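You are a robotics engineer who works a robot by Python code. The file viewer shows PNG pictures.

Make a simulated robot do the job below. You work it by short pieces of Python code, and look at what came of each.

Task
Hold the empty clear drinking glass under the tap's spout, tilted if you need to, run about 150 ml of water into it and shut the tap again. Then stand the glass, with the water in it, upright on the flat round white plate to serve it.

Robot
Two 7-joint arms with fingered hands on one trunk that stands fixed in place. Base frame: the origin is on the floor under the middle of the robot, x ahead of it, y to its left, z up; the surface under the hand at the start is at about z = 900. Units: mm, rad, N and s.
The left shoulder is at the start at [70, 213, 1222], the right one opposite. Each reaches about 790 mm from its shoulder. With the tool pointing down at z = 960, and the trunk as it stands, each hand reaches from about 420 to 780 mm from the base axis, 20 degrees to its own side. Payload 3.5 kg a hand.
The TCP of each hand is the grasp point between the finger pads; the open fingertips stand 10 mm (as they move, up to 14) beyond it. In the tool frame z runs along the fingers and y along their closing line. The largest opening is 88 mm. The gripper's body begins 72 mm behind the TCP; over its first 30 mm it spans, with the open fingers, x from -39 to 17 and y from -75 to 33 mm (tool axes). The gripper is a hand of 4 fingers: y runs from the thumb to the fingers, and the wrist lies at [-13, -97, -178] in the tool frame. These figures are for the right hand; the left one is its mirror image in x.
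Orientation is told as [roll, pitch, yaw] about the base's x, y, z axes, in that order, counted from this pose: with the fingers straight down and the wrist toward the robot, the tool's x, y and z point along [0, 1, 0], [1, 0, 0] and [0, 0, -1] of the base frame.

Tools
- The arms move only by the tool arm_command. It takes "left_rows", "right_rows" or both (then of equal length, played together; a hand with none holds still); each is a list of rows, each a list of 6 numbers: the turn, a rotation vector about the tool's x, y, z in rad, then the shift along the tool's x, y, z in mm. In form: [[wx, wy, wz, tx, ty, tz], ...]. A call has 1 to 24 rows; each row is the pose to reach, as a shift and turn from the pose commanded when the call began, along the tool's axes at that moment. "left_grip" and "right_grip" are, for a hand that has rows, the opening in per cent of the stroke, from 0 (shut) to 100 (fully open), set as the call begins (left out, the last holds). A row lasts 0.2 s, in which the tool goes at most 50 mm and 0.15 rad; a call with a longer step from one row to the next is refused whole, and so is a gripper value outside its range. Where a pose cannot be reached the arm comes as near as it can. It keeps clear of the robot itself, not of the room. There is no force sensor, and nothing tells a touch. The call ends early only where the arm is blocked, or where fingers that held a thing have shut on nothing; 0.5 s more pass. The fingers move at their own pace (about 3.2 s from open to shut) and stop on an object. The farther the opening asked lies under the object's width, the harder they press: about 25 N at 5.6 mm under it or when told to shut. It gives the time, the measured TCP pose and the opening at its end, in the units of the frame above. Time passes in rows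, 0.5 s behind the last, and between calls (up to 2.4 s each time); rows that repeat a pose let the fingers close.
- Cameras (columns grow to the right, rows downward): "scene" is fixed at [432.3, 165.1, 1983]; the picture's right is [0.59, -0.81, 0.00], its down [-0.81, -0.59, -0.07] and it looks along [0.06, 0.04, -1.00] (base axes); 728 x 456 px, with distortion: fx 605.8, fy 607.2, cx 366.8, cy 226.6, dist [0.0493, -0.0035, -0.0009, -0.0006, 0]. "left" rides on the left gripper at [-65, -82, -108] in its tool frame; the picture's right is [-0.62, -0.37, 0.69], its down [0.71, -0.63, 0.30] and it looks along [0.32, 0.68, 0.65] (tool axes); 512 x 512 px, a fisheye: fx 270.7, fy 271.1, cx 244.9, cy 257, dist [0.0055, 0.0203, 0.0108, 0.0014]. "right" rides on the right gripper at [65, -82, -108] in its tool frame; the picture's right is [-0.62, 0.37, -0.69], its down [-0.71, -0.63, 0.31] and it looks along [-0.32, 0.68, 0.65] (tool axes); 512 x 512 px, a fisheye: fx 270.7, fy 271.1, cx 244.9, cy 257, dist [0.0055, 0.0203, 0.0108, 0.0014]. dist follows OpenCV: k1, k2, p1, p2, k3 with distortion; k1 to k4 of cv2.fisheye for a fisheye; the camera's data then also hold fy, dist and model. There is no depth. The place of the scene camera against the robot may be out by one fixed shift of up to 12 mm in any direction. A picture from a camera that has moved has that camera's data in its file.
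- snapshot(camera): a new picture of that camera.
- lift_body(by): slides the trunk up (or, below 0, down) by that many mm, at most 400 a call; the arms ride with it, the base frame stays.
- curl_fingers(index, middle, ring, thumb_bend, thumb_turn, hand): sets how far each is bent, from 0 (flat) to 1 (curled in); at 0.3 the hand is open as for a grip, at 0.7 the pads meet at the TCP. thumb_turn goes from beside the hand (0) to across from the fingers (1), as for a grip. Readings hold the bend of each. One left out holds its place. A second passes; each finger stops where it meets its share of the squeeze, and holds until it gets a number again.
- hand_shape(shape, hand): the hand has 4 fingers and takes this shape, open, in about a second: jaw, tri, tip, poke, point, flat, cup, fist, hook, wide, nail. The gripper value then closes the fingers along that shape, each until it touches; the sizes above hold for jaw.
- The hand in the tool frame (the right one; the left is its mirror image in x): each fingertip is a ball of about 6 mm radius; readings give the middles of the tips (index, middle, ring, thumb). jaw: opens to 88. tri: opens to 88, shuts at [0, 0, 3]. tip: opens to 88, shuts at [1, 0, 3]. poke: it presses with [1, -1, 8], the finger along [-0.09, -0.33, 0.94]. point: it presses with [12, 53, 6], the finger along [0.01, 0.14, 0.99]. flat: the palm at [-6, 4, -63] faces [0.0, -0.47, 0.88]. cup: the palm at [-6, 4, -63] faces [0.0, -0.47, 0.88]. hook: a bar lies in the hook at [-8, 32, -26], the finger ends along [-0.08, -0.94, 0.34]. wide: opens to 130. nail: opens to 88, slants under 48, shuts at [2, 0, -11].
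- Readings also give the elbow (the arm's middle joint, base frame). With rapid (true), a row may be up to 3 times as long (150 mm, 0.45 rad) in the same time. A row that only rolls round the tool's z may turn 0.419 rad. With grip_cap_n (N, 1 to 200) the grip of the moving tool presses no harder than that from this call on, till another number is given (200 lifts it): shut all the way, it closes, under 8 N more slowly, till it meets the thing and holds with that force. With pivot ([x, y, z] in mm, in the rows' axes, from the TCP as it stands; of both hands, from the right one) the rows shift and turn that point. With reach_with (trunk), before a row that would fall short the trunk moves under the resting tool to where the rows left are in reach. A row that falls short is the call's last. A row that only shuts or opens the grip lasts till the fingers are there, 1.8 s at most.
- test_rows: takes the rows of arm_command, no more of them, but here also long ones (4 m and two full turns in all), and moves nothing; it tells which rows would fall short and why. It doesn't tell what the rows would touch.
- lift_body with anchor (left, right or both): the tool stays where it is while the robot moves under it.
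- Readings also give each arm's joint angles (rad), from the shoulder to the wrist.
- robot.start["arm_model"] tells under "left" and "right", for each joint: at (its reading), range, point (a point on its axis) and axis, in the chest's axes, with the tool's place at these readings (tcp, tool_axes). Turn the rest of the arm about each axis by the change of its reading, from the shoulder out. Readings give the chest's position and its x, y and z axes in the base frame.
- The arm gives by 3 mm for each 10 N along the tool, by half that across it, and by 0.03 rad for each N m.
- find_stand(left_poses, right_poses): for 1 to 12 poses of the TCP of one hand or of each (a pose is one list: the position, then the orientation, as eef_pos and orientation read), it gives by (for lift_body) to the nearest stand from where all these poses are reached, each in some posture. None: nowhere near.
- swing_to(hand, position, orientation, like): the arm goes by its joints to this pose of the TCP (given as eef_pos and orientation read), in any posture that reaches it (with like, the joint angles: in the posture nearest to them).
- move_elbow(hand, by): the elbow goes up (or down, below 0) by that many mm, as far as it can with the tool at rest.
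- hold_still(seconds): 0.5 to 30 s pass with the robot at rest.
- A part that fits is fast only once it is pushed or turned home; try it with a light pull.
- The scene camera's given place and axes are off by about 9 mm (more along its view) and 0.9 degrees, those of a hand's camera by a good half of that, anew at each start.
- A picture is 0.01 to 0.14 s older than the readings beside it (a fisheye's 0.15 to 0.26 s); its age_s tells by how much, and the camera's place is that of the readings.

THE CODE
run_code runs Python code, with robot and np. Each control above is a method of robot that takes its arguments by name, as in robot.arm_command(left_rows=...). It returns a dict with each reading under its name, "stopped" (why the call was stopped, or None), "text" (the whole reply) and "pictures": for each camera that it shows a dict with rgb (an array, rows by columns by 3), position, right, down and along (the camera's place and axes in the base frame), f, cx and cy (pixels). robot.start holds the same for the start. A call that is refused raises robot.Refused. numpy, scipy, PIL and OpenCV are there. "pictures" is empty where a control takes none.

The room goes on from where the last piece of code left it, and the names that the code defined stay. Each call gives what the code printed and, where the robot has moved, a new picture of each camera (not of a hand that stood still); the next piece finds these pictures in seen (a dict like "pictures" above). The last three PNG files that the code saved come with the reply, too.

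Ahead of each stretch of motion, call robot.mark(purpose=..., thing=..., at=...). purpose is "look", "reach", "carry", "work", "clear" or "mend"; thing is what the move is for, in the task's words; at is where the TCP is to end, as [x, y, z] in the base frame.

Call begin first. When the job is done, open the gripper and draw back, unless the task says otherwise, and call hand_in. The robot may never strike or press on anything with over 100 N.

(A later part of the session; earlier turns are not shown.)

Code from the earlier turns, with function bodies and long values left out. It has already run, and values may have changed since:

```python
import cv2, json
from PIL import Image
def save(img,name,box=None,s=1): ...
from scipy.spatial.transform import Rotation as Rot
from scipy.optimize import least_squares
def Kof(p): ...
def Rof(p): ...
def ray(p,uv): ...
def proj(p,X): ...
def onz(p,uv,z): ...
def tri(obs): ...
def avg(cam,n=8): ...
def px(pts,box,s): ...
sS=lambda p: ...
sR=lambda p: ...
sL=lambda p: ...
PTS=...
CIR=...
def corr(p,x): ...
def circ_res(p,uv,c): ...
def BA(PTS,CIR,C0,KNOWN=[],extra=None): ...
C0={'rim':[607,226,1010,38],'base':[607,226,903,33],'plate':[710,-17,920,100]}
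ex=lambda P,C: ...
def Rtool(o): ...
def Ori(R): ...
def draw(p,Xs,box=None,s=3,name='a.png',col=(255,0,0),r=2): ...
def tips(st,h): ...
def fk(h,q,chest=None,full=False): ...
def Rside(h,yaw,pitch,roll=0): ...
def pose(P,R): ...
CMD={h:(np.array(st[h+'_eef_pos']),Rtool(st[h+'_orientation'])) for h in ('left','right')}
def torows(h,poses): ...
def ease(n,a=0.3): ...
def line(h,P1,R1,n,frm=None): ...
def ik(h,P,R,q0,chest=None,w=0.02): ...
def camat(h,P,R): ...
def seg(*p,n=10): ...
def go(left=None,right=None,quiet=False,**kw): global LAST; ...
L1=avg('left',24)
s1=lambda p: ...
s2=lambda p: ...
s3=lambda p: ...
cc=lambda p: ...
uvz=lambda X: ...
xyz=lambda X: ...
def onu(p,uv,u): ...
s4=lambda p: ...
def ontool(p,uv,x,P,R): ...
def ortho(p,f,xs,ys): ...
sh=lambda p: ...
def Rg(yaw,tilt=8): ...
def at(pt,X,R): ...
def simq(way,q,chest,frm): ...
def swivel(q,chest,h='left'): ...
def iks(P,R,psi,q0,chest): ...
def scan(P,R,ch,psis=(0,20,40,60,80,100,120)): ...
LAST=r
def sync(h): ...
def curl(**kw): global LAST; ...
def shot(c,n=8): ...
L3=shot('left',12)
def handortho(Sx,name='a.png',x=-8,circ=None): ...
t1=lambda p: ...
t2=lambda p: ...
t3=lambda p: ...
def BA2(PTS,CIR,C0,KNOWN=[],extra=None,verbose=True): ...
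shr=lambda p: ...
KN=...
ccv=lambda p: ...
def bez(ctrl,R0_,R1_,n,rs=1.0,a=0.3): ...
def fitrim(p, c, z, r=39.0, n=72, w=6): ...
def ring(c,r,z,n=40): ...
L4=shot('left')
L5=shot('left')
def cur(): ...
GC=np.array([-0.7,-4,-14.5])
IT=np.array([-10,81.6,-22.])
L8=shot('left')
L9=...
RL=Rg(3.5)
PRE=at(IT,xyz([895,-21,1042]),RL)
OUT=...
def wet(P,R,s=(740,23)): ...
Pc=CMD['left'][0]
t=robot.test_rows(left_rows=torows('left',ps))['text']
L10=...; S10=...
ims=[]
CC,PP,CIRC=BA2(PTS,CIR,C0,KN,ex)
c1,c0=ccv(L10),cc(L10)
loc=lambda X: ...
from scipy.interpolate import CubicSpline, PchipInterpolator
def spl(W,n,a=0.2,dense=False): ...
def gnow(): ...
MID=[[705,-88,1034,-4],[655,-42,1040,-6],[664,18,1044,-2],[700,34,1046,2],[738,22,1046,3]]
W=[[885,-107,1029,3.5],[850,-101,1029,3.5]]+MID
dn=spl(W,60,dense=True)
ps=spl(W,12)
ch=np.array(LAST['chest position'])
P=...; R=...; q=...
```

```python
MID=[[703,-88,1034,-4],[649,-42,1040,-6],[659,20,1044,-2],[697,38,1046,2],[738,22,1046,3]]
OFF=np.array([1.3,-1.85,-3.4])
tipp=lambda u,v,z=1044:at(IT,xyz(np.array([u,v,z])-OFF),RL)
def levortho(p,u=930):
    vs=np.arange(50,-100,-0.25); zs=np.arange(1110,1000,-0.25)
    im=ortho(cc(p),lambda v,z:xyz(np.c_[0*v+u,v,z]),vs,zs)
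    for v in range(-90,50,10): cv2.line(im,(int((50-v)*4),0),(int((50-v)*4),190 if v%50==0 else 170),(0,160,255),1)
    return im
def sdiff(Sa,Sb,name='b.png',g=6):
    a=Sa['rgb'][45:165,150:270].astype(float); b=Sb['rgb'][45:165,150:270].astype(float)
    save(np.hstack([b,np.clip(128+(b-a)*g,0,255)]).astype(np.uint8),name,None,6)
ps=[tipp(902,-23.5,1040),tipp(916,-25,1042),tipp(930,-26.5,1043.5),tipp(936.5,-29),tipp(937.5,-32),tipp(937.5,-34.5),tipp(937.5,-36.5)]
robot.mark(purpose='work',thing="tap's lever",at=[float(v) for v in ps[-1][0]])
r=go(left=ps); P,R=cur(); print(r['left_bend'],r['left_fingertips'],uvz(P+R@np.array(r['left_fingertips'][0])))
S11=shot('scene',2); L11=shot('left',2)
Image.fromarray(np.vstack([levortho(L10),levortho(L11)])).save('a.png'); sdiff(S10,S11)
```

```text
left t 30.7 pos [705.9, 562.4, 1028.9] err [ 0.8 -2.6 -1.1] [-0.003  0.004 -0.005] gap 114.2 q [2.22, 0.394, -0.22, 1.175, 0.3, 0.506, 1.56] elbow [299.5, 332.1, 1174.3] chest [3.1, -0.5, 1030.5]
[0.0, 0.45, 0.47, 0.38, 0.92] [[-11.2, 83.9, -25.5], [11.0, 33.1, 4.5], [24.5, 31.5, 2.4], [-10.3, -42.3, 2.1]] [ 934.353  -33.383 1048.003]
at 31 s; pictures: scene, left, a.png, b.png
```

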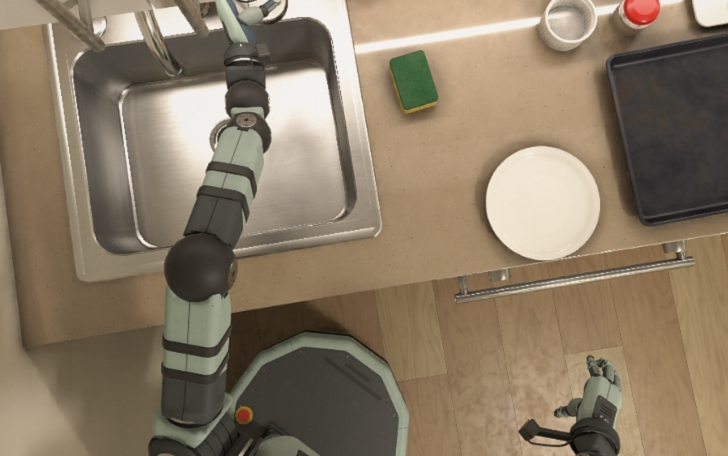

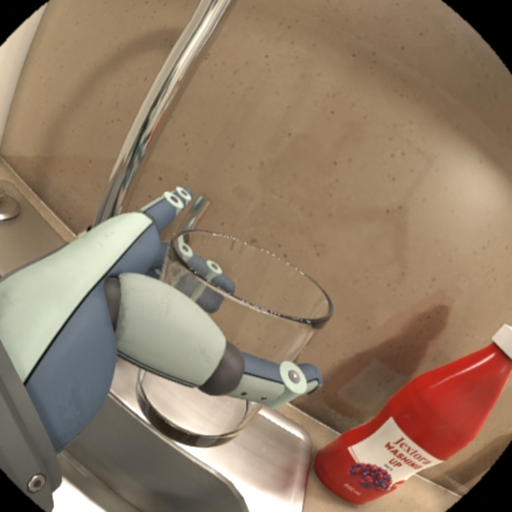

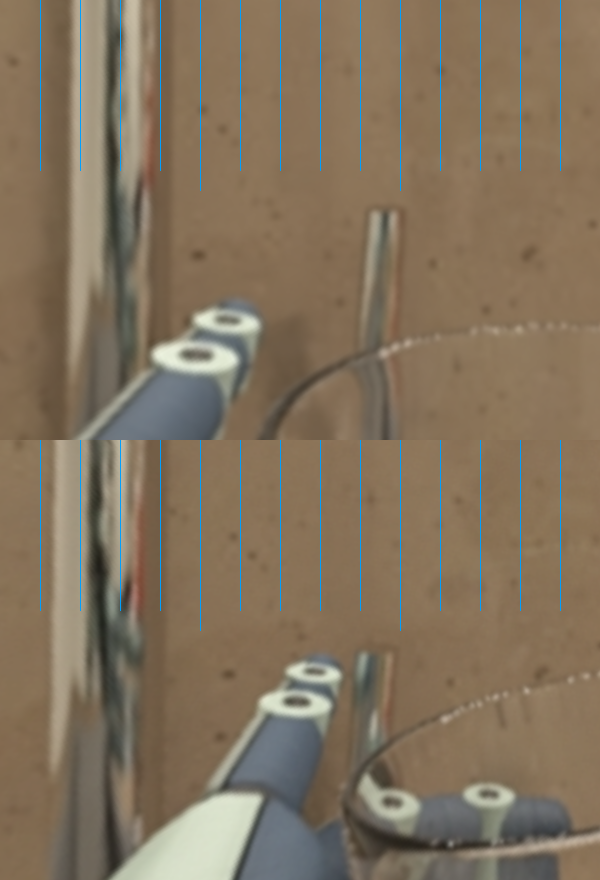

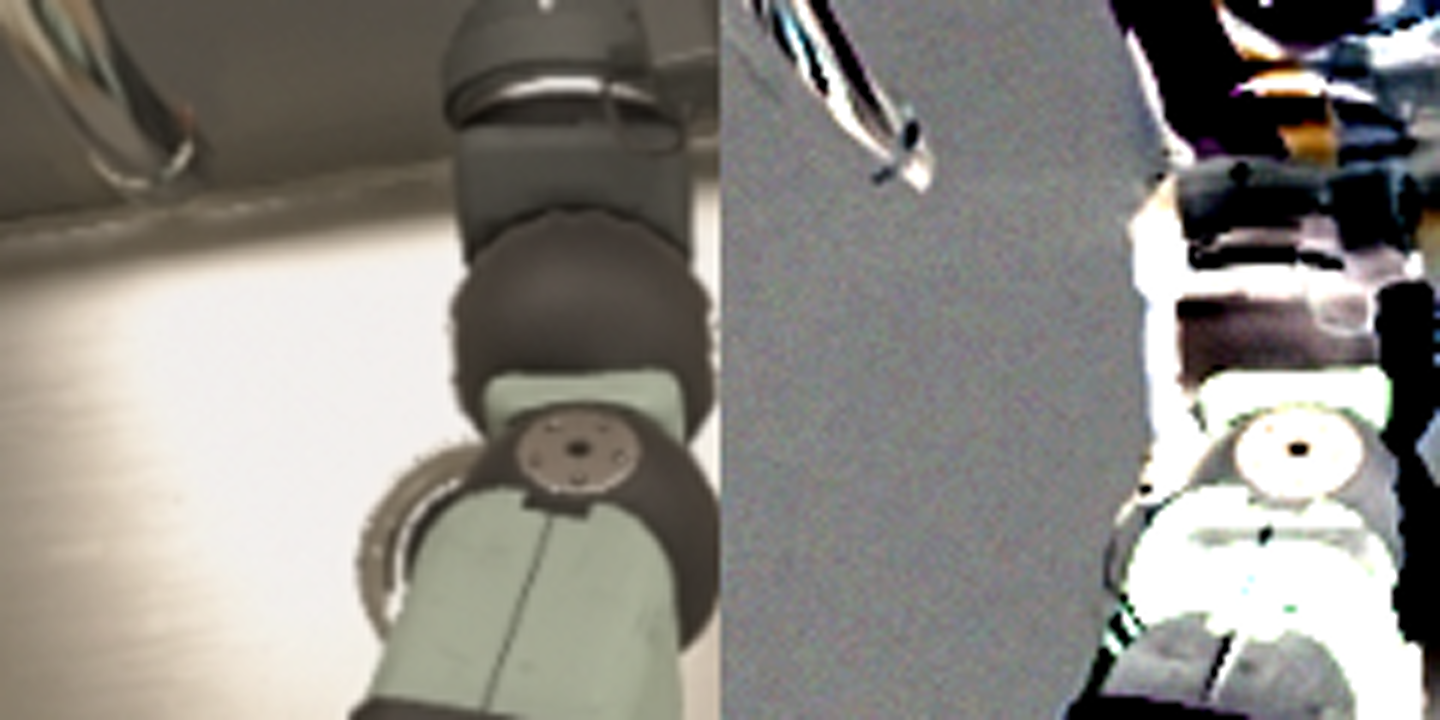

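```python
L12=shot('left',12); S12=shot('scene',6)
print(L11['position'],L12['position'],seen['left']['position'],L11['along'],L12['along'])
save(np.hstack([L10['rgb'][170:460,105:345],L12['rgb'][170:460,105:345]]),'a.png',None,3.2)
draw(cc(L12),tips(LAST,'left'),(105,170,345,460),5,'b.png')
draw(cc(L12),tips(LAST,'left'),(140,170,240,270),12,'c.png')
print(np.abs(L12['rgb'].astype(int)-L11['rgb']).mean())
```

```text
[ 611.   471.3 1102.4] [ 611.   471.3 1102.4] [ 611.   471.3 1102.4] [ 0.568  0.737 -0.368] [ 0.568  0.737 -0.368]
4.455504099527995
at 31 s; pictures: a.png, b.png, c.png
```

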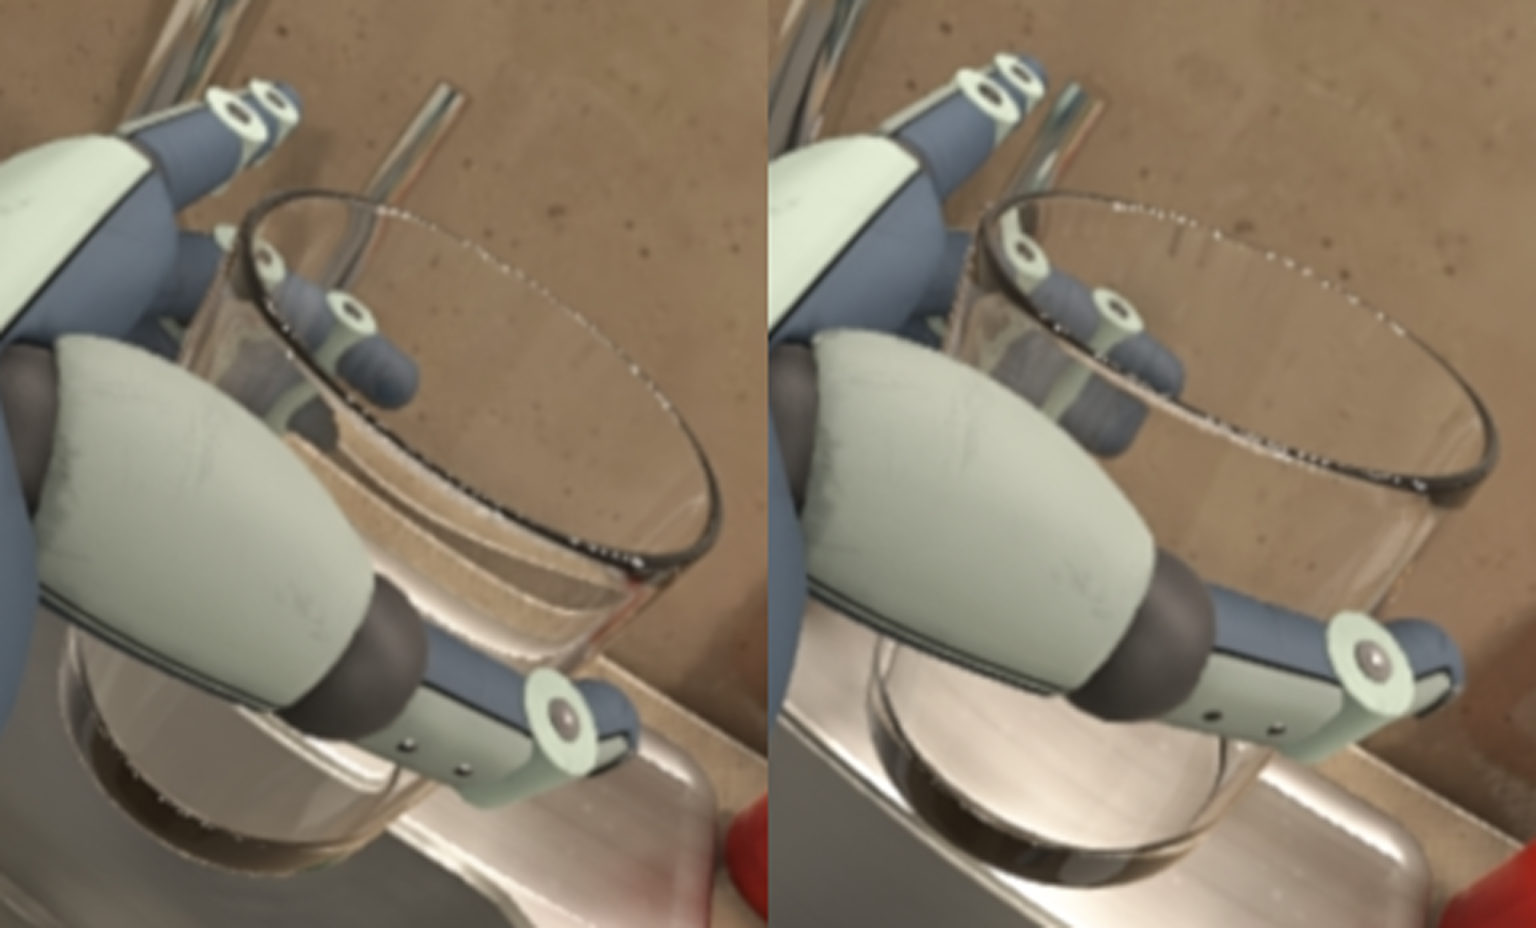

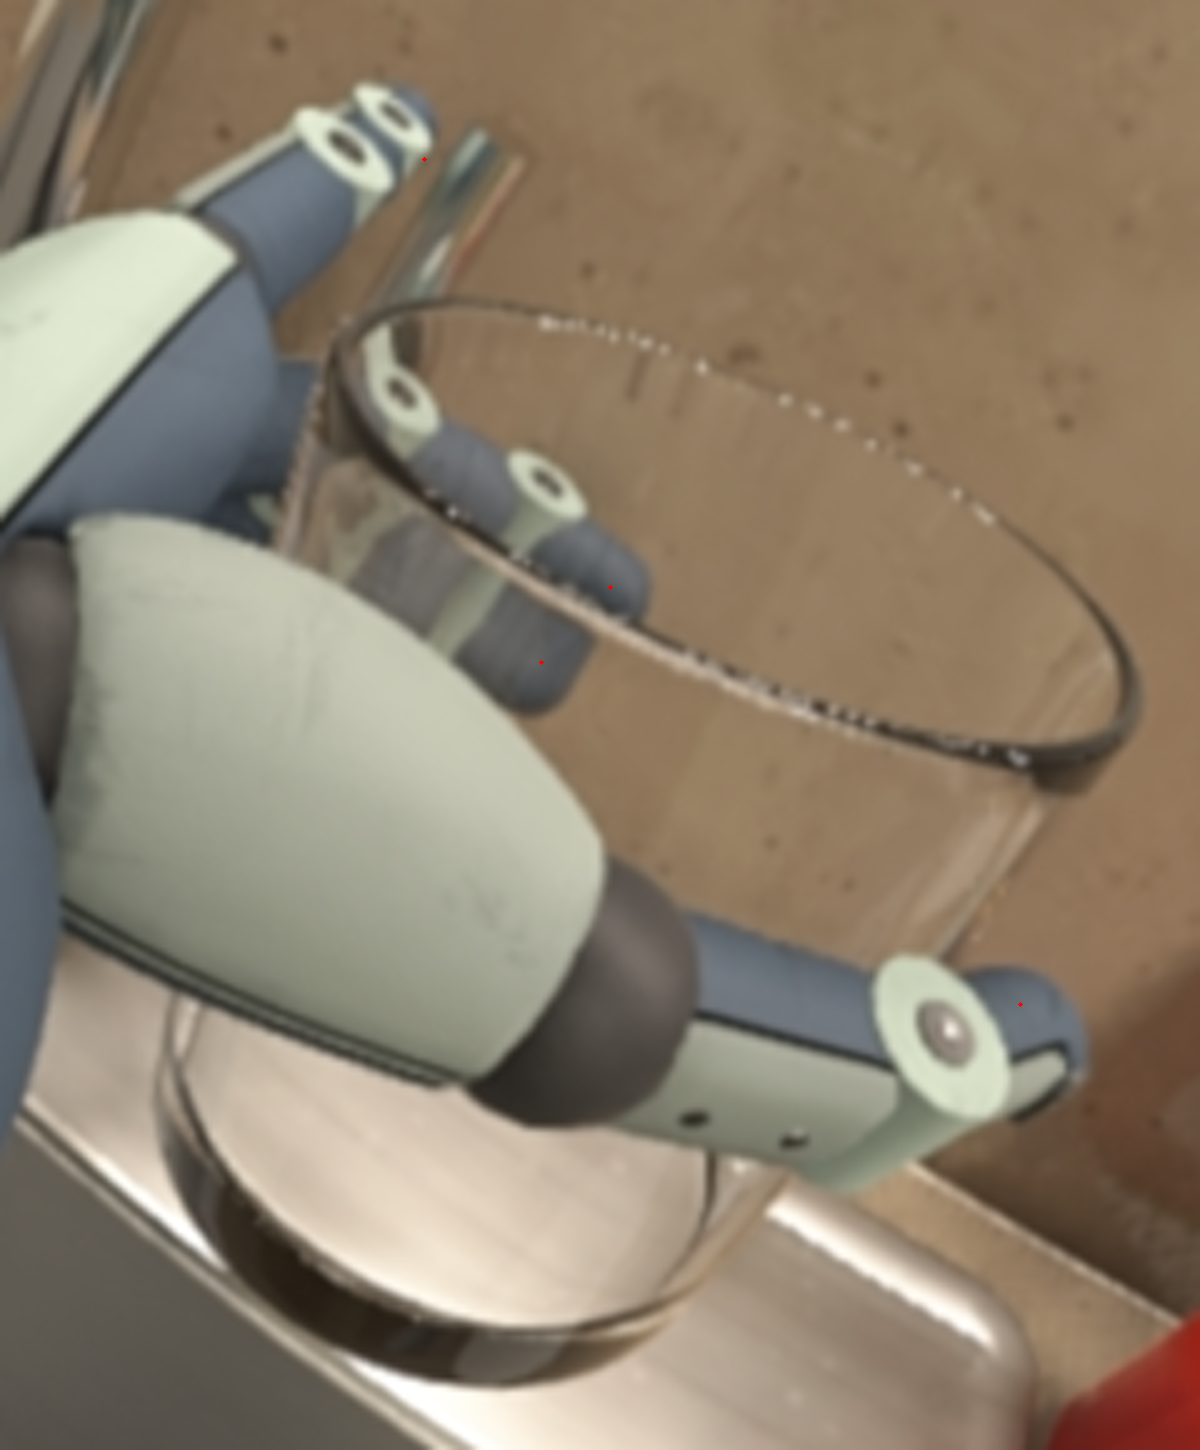

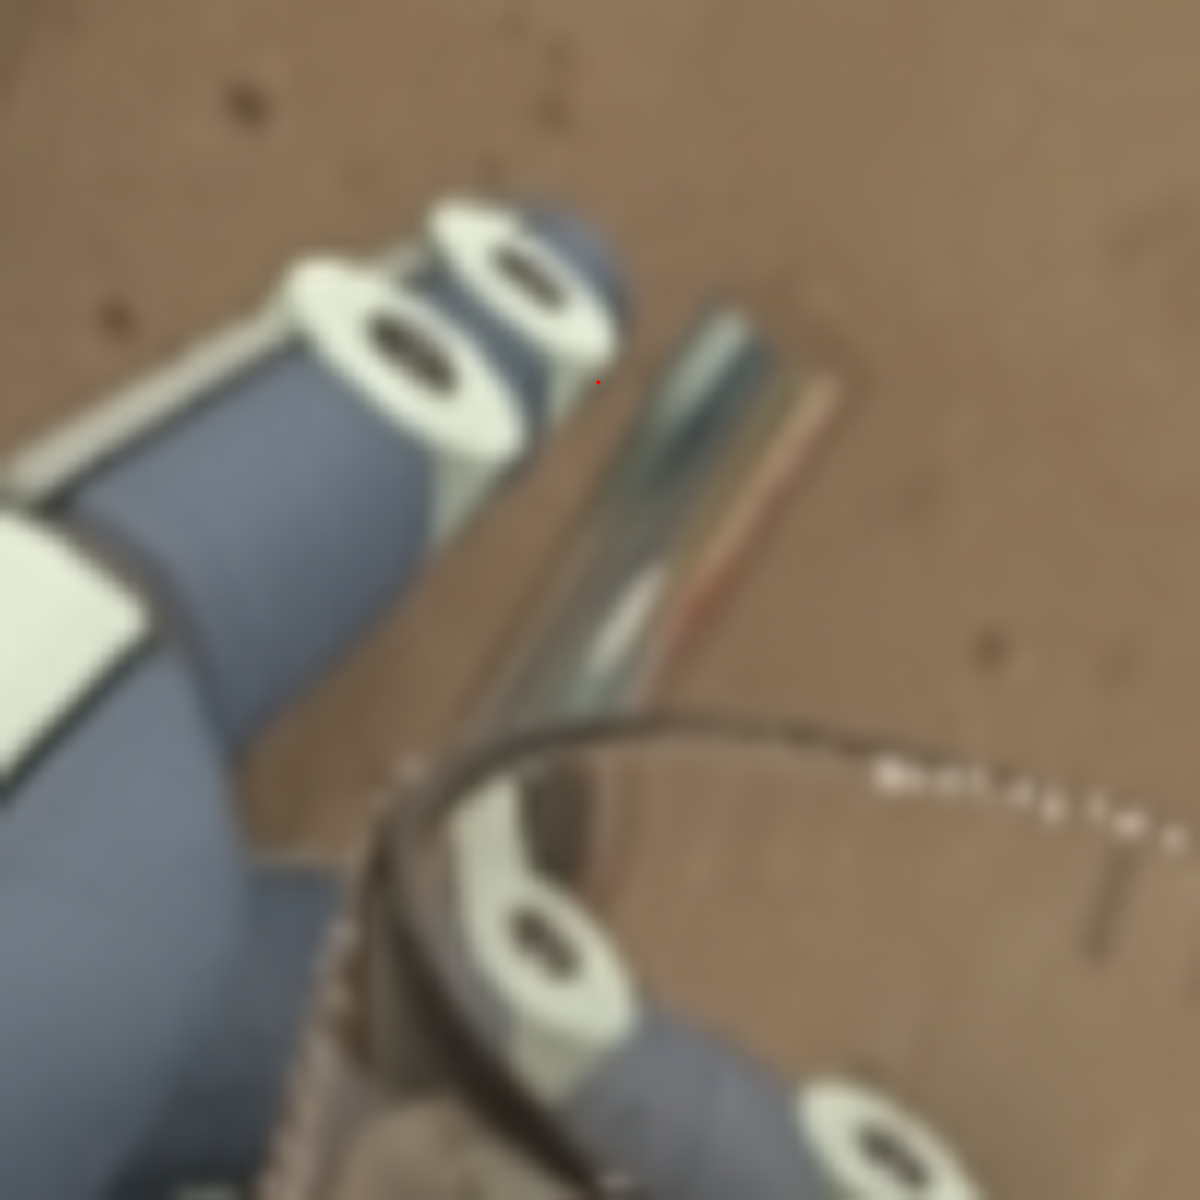

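```python
TC=cc(dict(camat('left',np.zeros(3),np.eye(3)),cam='left'))   # camera in the tool frame
def gcirc(x,r,h,n=360):
    ax=np.array([-1,x[3],x[4]]); ax/=np.linalg.norm(ax); e1=np.cross(ax,[0,0,1]); e1/=np.linalg.norm(e1); e2=np.cross(ax,e1)
    a=np.linspace(0,2*np.pi,n,endpoint=False)[:,None]; return x[:3]-ax*h+r*(np.cos(a)*e1+np.sin(a)*e2)
def cdist(uv,C):
    c=proj(TC,C); i=np.argmin(((uv[:,None]-c[None])**2).sum(2),1); t=c[(i+1)%len(c)]-c[i-1]; t/=np.linalg.norm(t,axis=1)[:,None]; e=uv-c[i]; return e[:,0]*t[:,1]-e[:,1]*t[:,0]
def gfit(rim,bot,H=92,rb=35.0):
    s=least_squares(lambda x:np.r_[cdist(rim,gcirc(x,38.8,0)),cdist(bot,gcirc(x,rb,H))*0.5],[-23,-3,-17,0.058,-0.126],x_scale=[1,1,1,.01,.01])
    ax=np.array([-1,s.x[3],s.x[4]]); ax/=np.linalg.norm(ax); print('rim c',s.x[:3],'axis',ax,'rms',np.sqrt(np.mean(s.fun**2)),'tilt vs nominal',np.degrees(np.arccos(ax@(Rg(0).T@[0,0,1])))); return s.x
a_=lambda p:px(p,(105,170),3.2); b_=lambda p:px(p,(105,170),5)
g10=gfit(a_([(310,194),(250,225),(283,330),(360,420),(470,495),(600,555),(680,560),(715,505),(680,425),(590,325),(480,248),(390,210)]),a_([(62,720),(110,810),(180,858),(260,875),(340,860)]))
g12=gfit(b_([(450,301),(365,325),(338,375),(400,470),(540,575),(700,665),(900,735),(1060,755),(1128,700),(1080,595),(990,517),(840,424),(700,366),(560,322)]),b_([(160,1130),(230,1275),(350,1358),(490,1387),(610,1360)]))
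print(np.abs(seen['left']['rgb'].astype(int)-L12['rgb']).mean())
save(np.hstack([L11['rgb'][170:460,105:345],L12['rgb'][170:460,105:345]]),'a.png',None,3)
```

```text
rim c [-24.864  -3.583 -18.51 ] axis [-0.993  0.082 -0.088] rms 0.5232665154763911 tilt vs nominal 2.602535123270637
rim c [-26.465   2.042 -20.392] axis [-0.961  0.212 -0.176] rms 0.4896265270089765 tilt vs nominal 9.417112865432857
5.637416839599609
at 31 s; pictures: a.png
```

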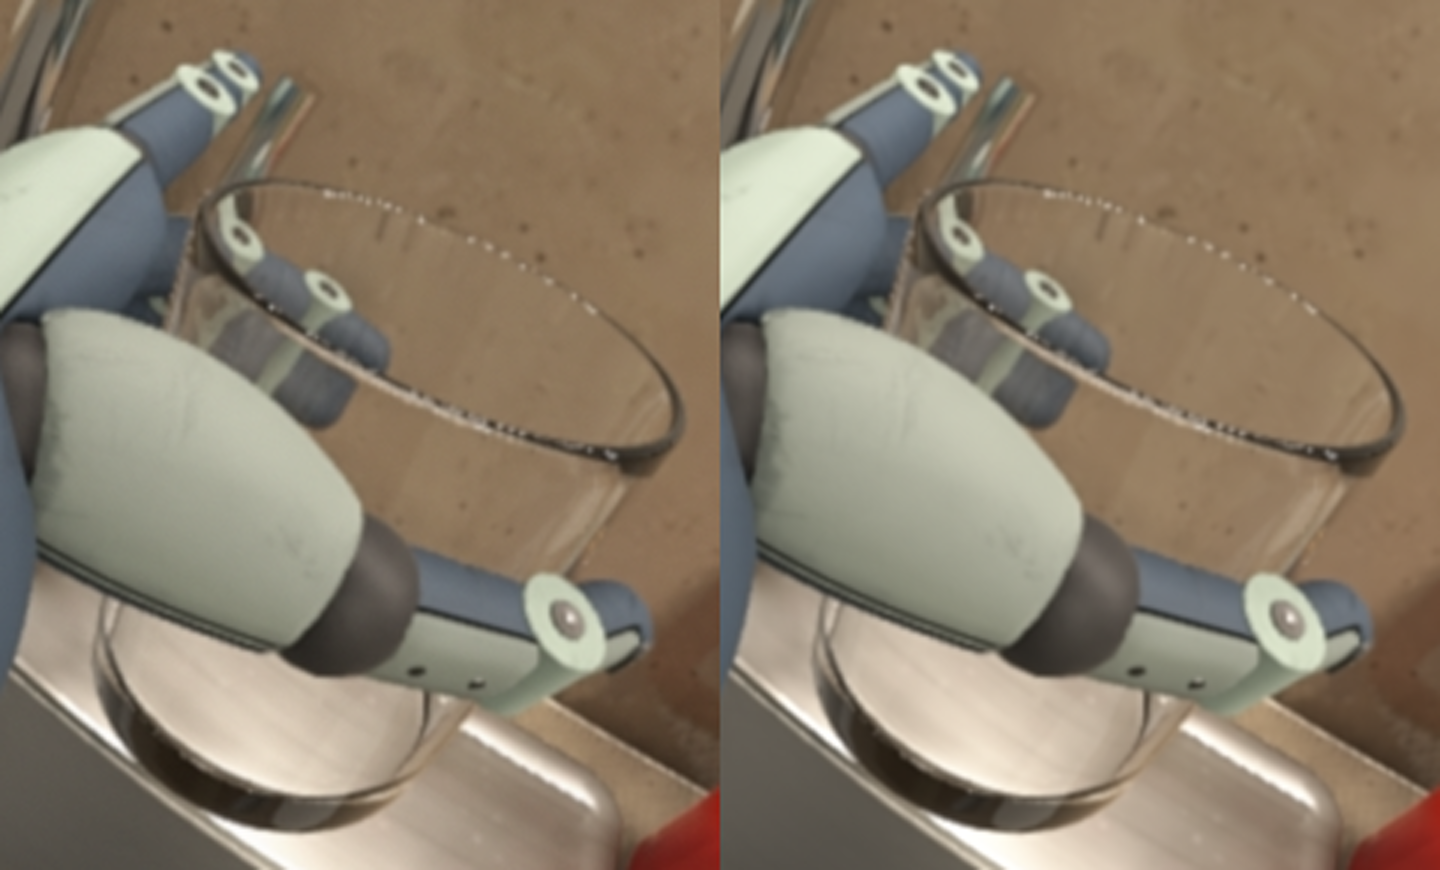

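```python
def step(ps,ref=None):
    r=go(left=ps); P,R=cur(); print(r['left_bend'],r['left_fingertips'],'tip',uvz(P+R@np.array(r['left_fingertips'][0])))
    Sx=shot('scene',2); Lx=shot('left',3)
    Image.fromarray(np.hstack([levortho(ref or L12),levortho(Lx)])).save('a.png'); sdiff(S12,Sx); return Sx,Lx
ps=[tipp(939.5,-38,1043),tipp(942.5,-40.5,1041)]
robot.mark(purpose='work',thing="tap's lever",at=[float(v) for v in ps[-1][0]])
S13,L13=step(ps)
```

```text
left t 31.6 pos [709.1, 567.1, 1027.6] err [-2.4  1.3  0.6] [0.002 0.002 0.005] gap 113.3 q [2.189, 0.396, -0.208, 1.131, 0.314, 0.492, 1.564] elbow [308.4, 328.5, 1168.3] chest [2.4, 1.3, 1032.2]
[0.0, 0.43, 0.46, 0.43, 0.93] [[-9.9, 83.0, -23.1], [11.0, 34.0, 5.0], [26.0, 31.8, 2.4], [-8.3, -42.6, 1.6]] tip [ 940.212  -34.11  1045.339]
at 32 s; pictures: scene, left, a.png, b.png
```

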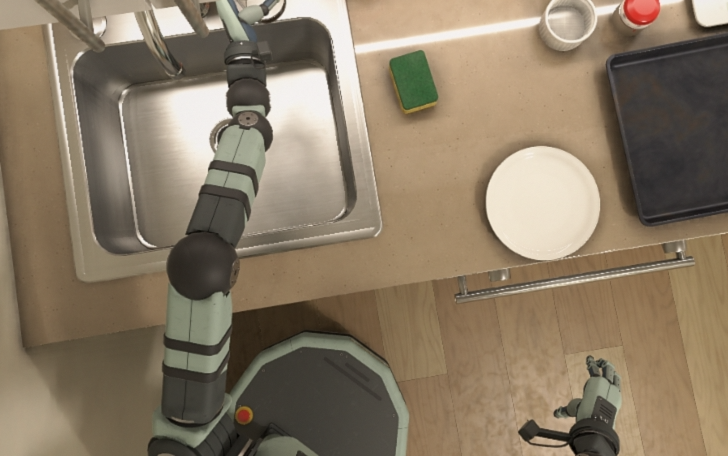

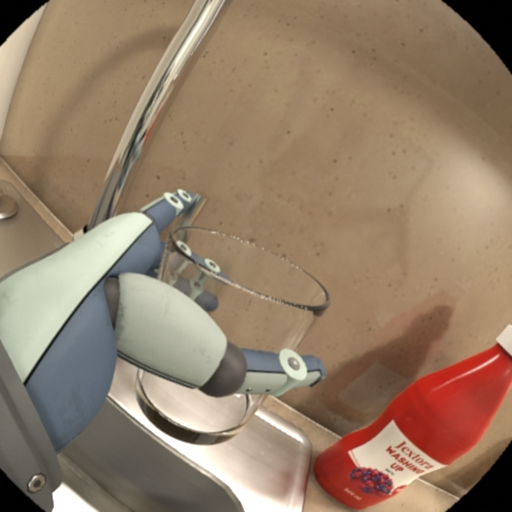

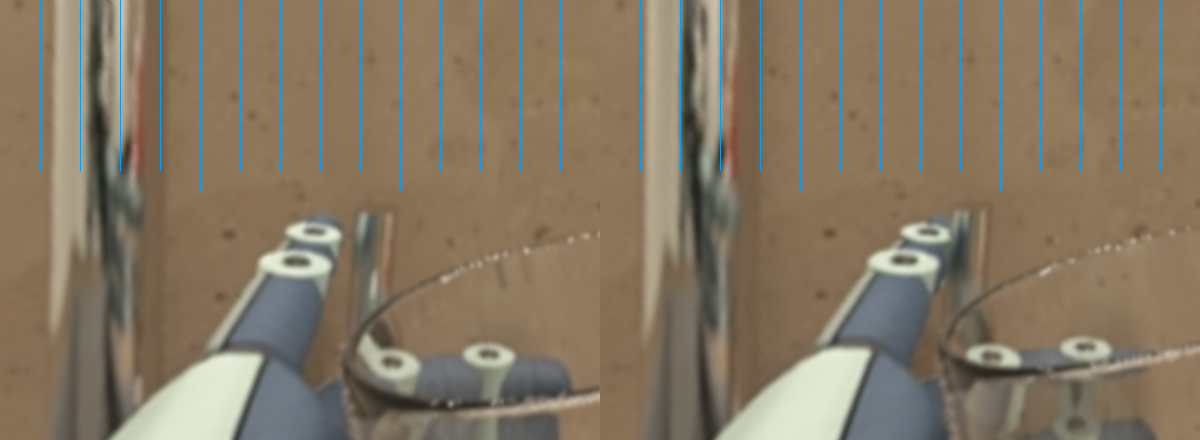

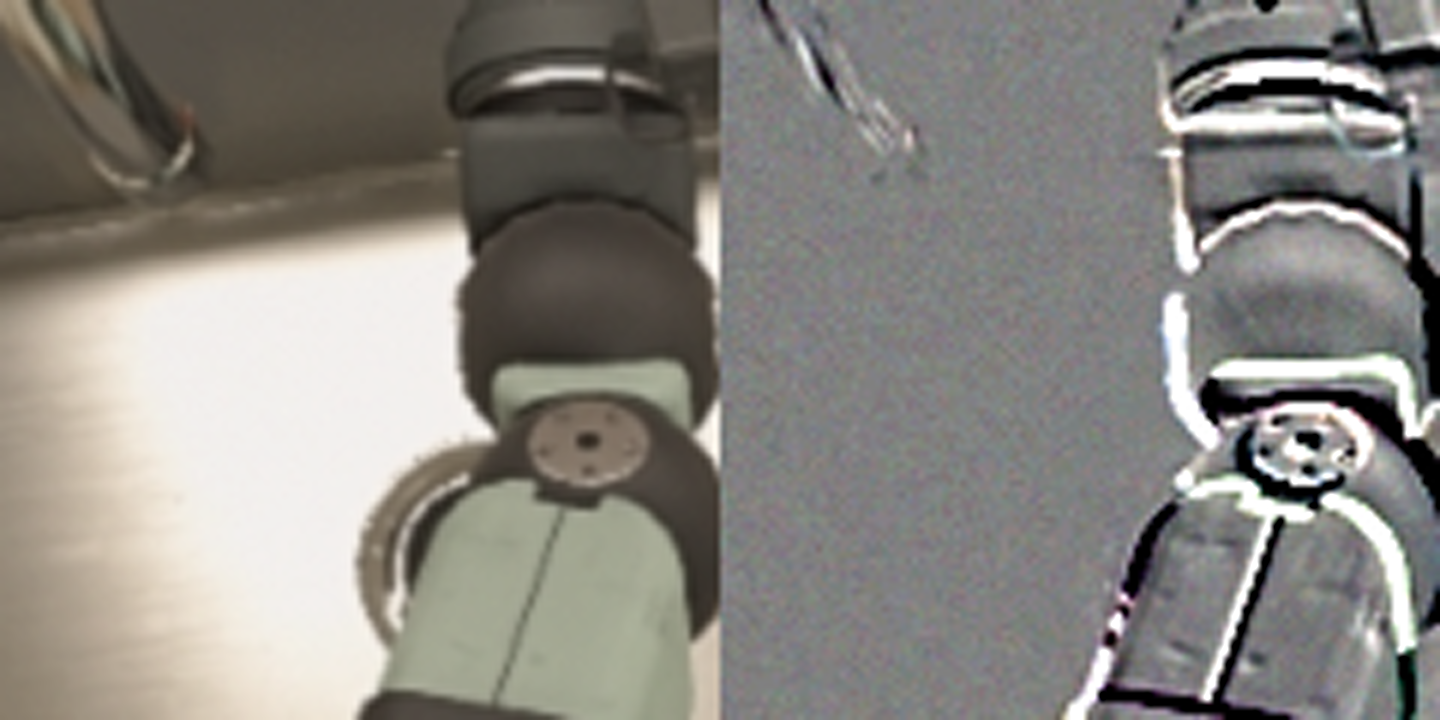

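```python
L14=shot('left',10)
draw(cc(L14),tips(LAST,'left'),(105,170,345,460),5,'a.png')
save(np.hstack([p['rgb'][170:460,105:345] for p in (L10,L12,L14)]),'b.png',None,2.2)
save(np.hstack([p['rgb'][170:250,140:220] for p in (L10,L12,L14)]),'c.png',None,6.5)
print(L14['age_s'],L13['age_s'])
```

```text
0.223 0.223
at 32 s; pictures: a.png, b.png, c.png
```

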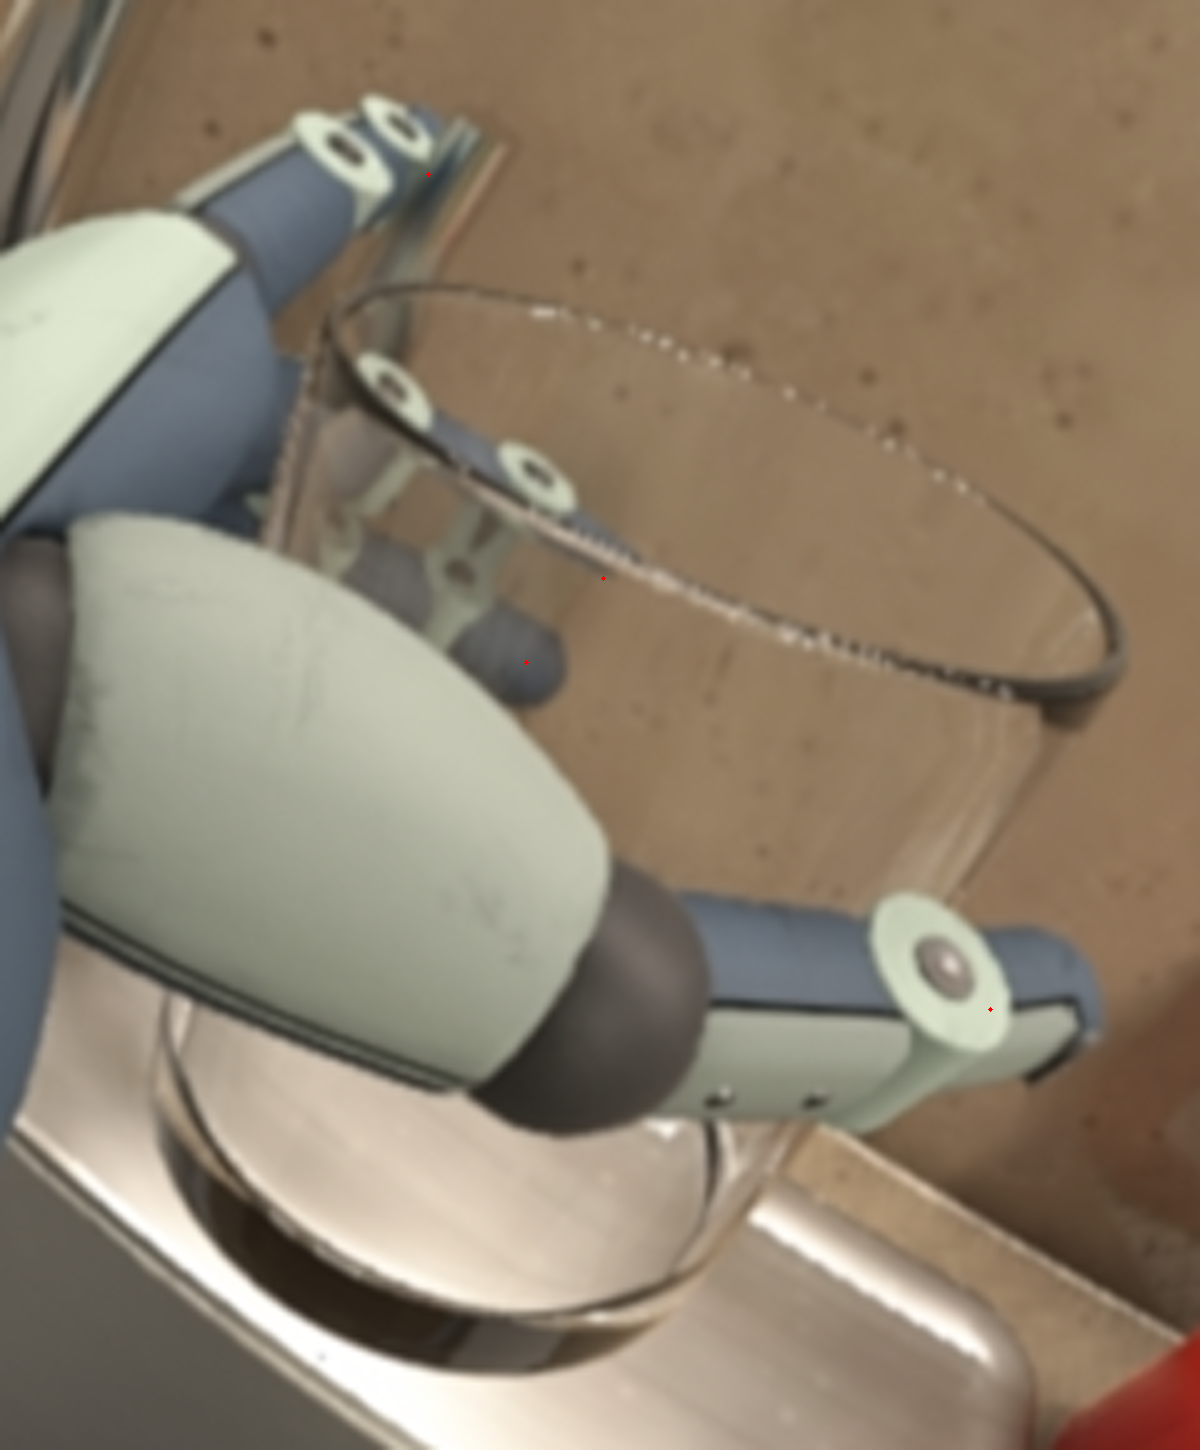

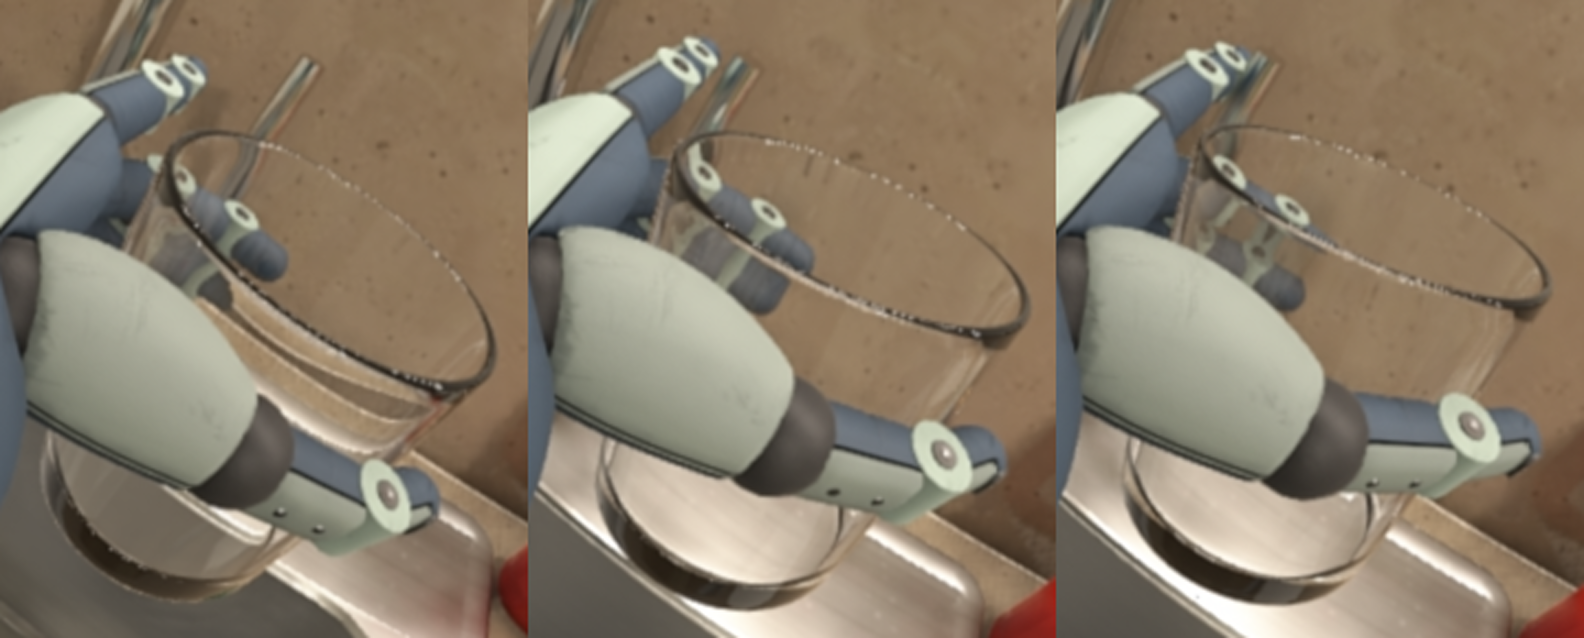

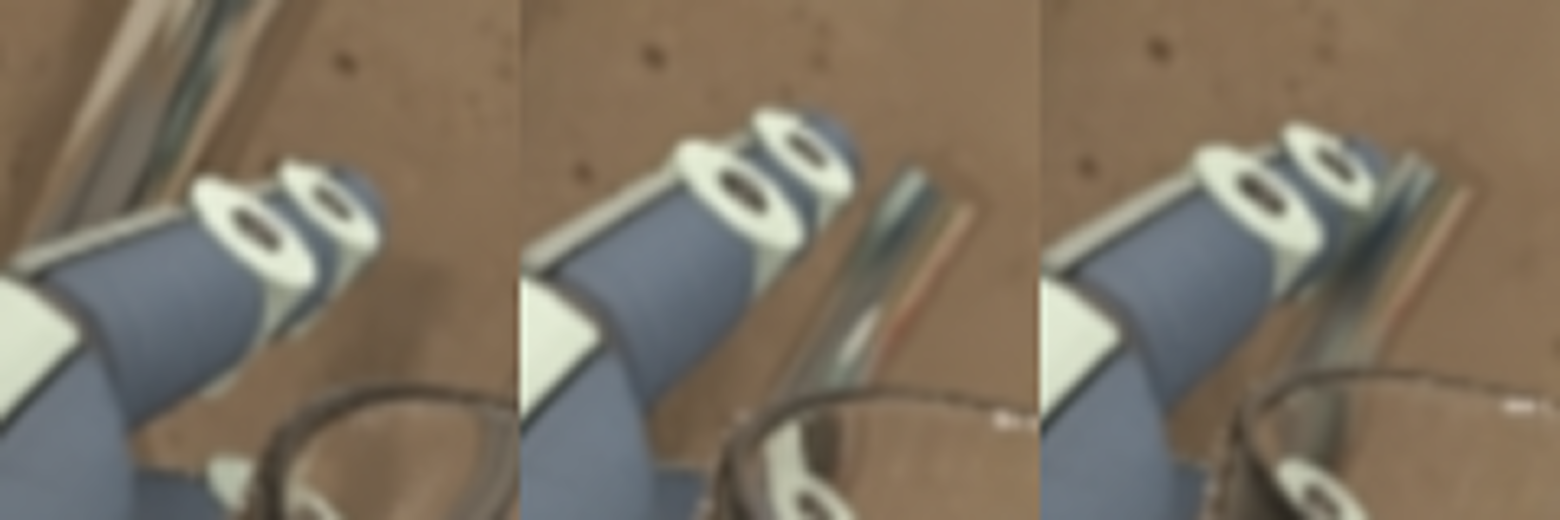

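```python
g14=gfit(b_([(430,287),(355,303),(331,340),(385,415),(520,512),(660,580),(860,657),(1050,692),(1118,645),(1070,565),(960,487),(790,392),(660,340),(545,312)]),b_([(158,1110),(225,1260),(350,1347),(500,1375),(620,1345)]))
ps=[tipp(942.5,-43.5,1041)]
S15,L15=step(ps,L14)
save(np.hstack([p['rgb'][170:460,105:345] for p in (L14,L15)]),'c.png',None,3)
```

```text
rim c [-27.156   5.912 -20.645] axis [-0.952  0.253 -0.171] rms 0.47996600531283035 tilt vs nominal 11.686512409603704
left t 32.1 pos [709.0, 568.2, 1028.1] err [-4.6  4.5  1.1] [0.005 0.001 0.014] gap 111.0 q [2.183, 0.393, -0.202, 1.124, 0.328, 0.49, 1.567] elbow [307.0, 331.1, 1164.5] chest [1.2, 1.8, 1032.8]
[0.01, 0.43, 0.45, 0.42, 0.95] [[-9.6, 79.5, -20.0], [10.6, 34.8, 5.0], [25.4, 33.6, 2.0], [-3.8, -43.7, 1.9]] tip [ 940.191  -37.548 1045.152]
at 32 s; pictures: scene, a.png, b.png, c.png
```

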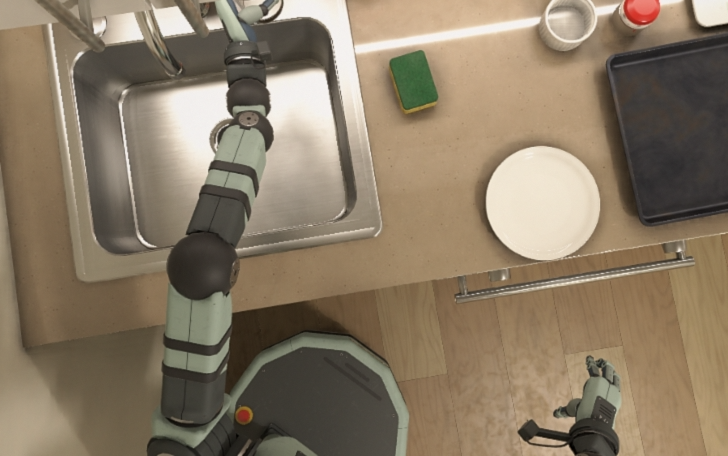

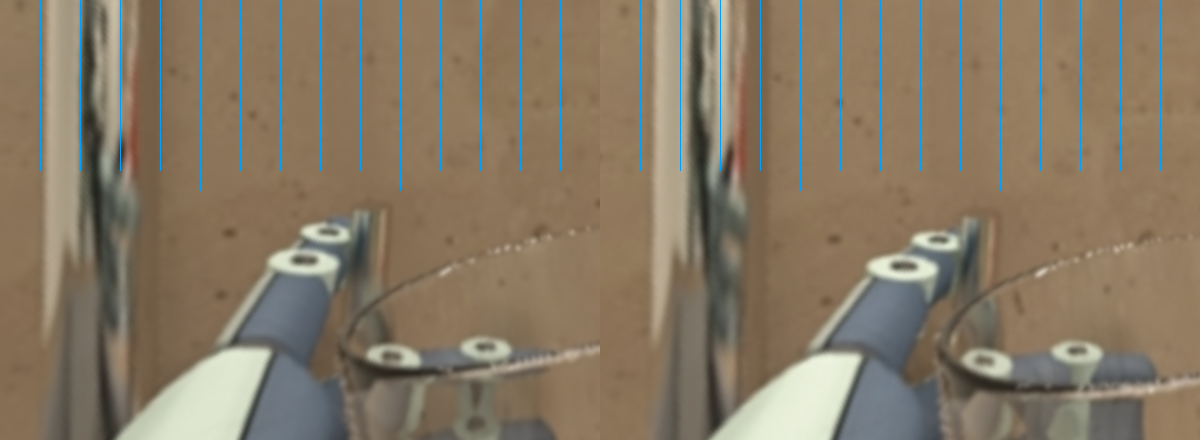

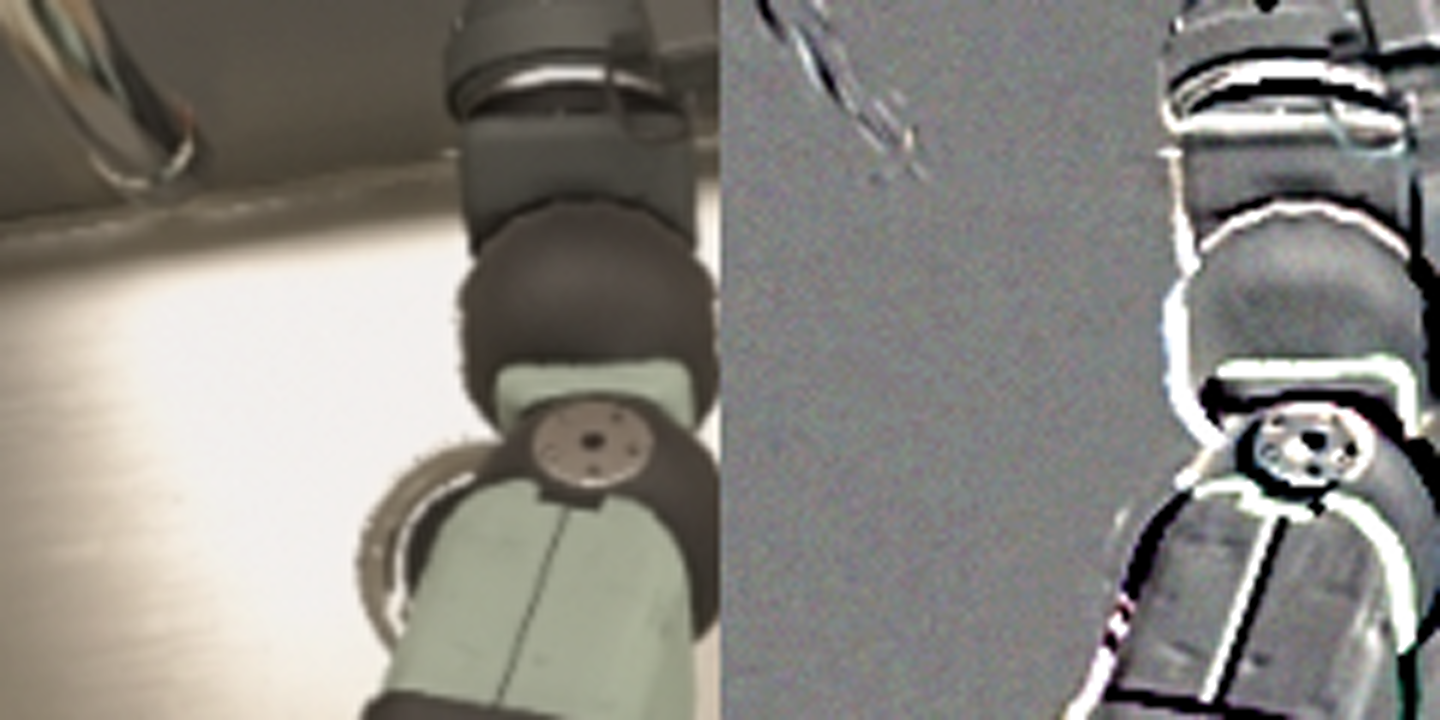

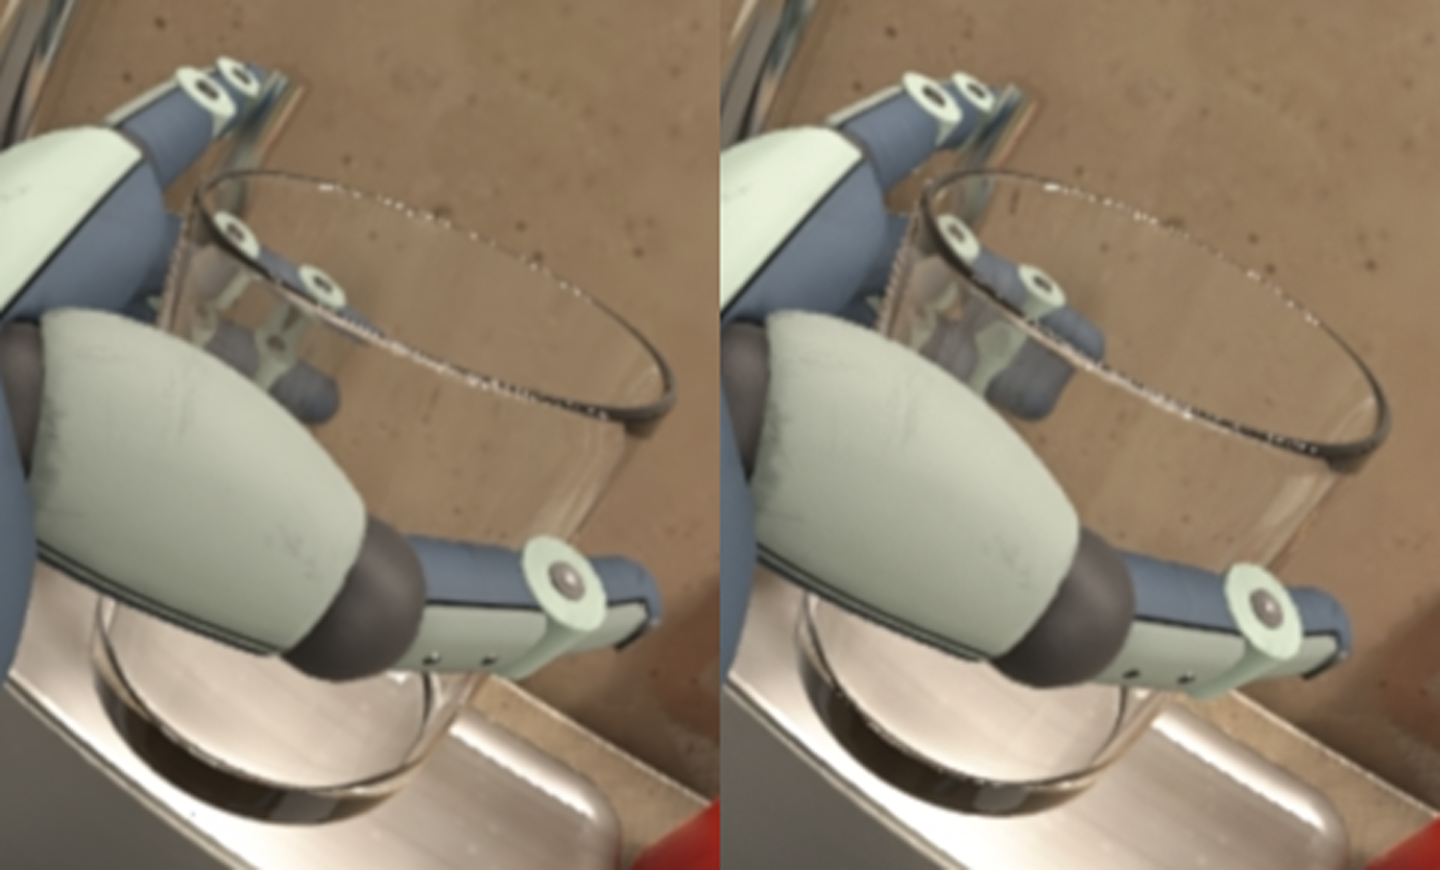

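```python
ps=[tipp(942.5,-46,1041)]
S16,L16=step(ps,L15)
save(np.hstack([p['rgb'][170:460,105:345] for p in (L15,L16)]),'c.png',None,3)
```

```text
left t 32.7 pos [710.9, 565.9, 1029.2] err [-4.5  3.9  2.2] [ 0.003 -0.002  0.015] gap 116.2 q [2.175, 0.389, -0.192, 1.114, 0.339, 0.485, 1.571] elbow [311.0, 330.2, 1165.5] chest [1.1, 1.9, 1032.8]
[0.0, 0.43, 0.45, 0.43, 0.95] [[-10.3, 84.9, -26.0], [10.6, 34.8, 5.0], [25.4, 33.6, 2.0], [-3.8, -43.7, 2.7]] tip [ 938.917  -32.568 1047.807]
at 33 s; pictures: scene, left, a.png, b.png, c.png
```

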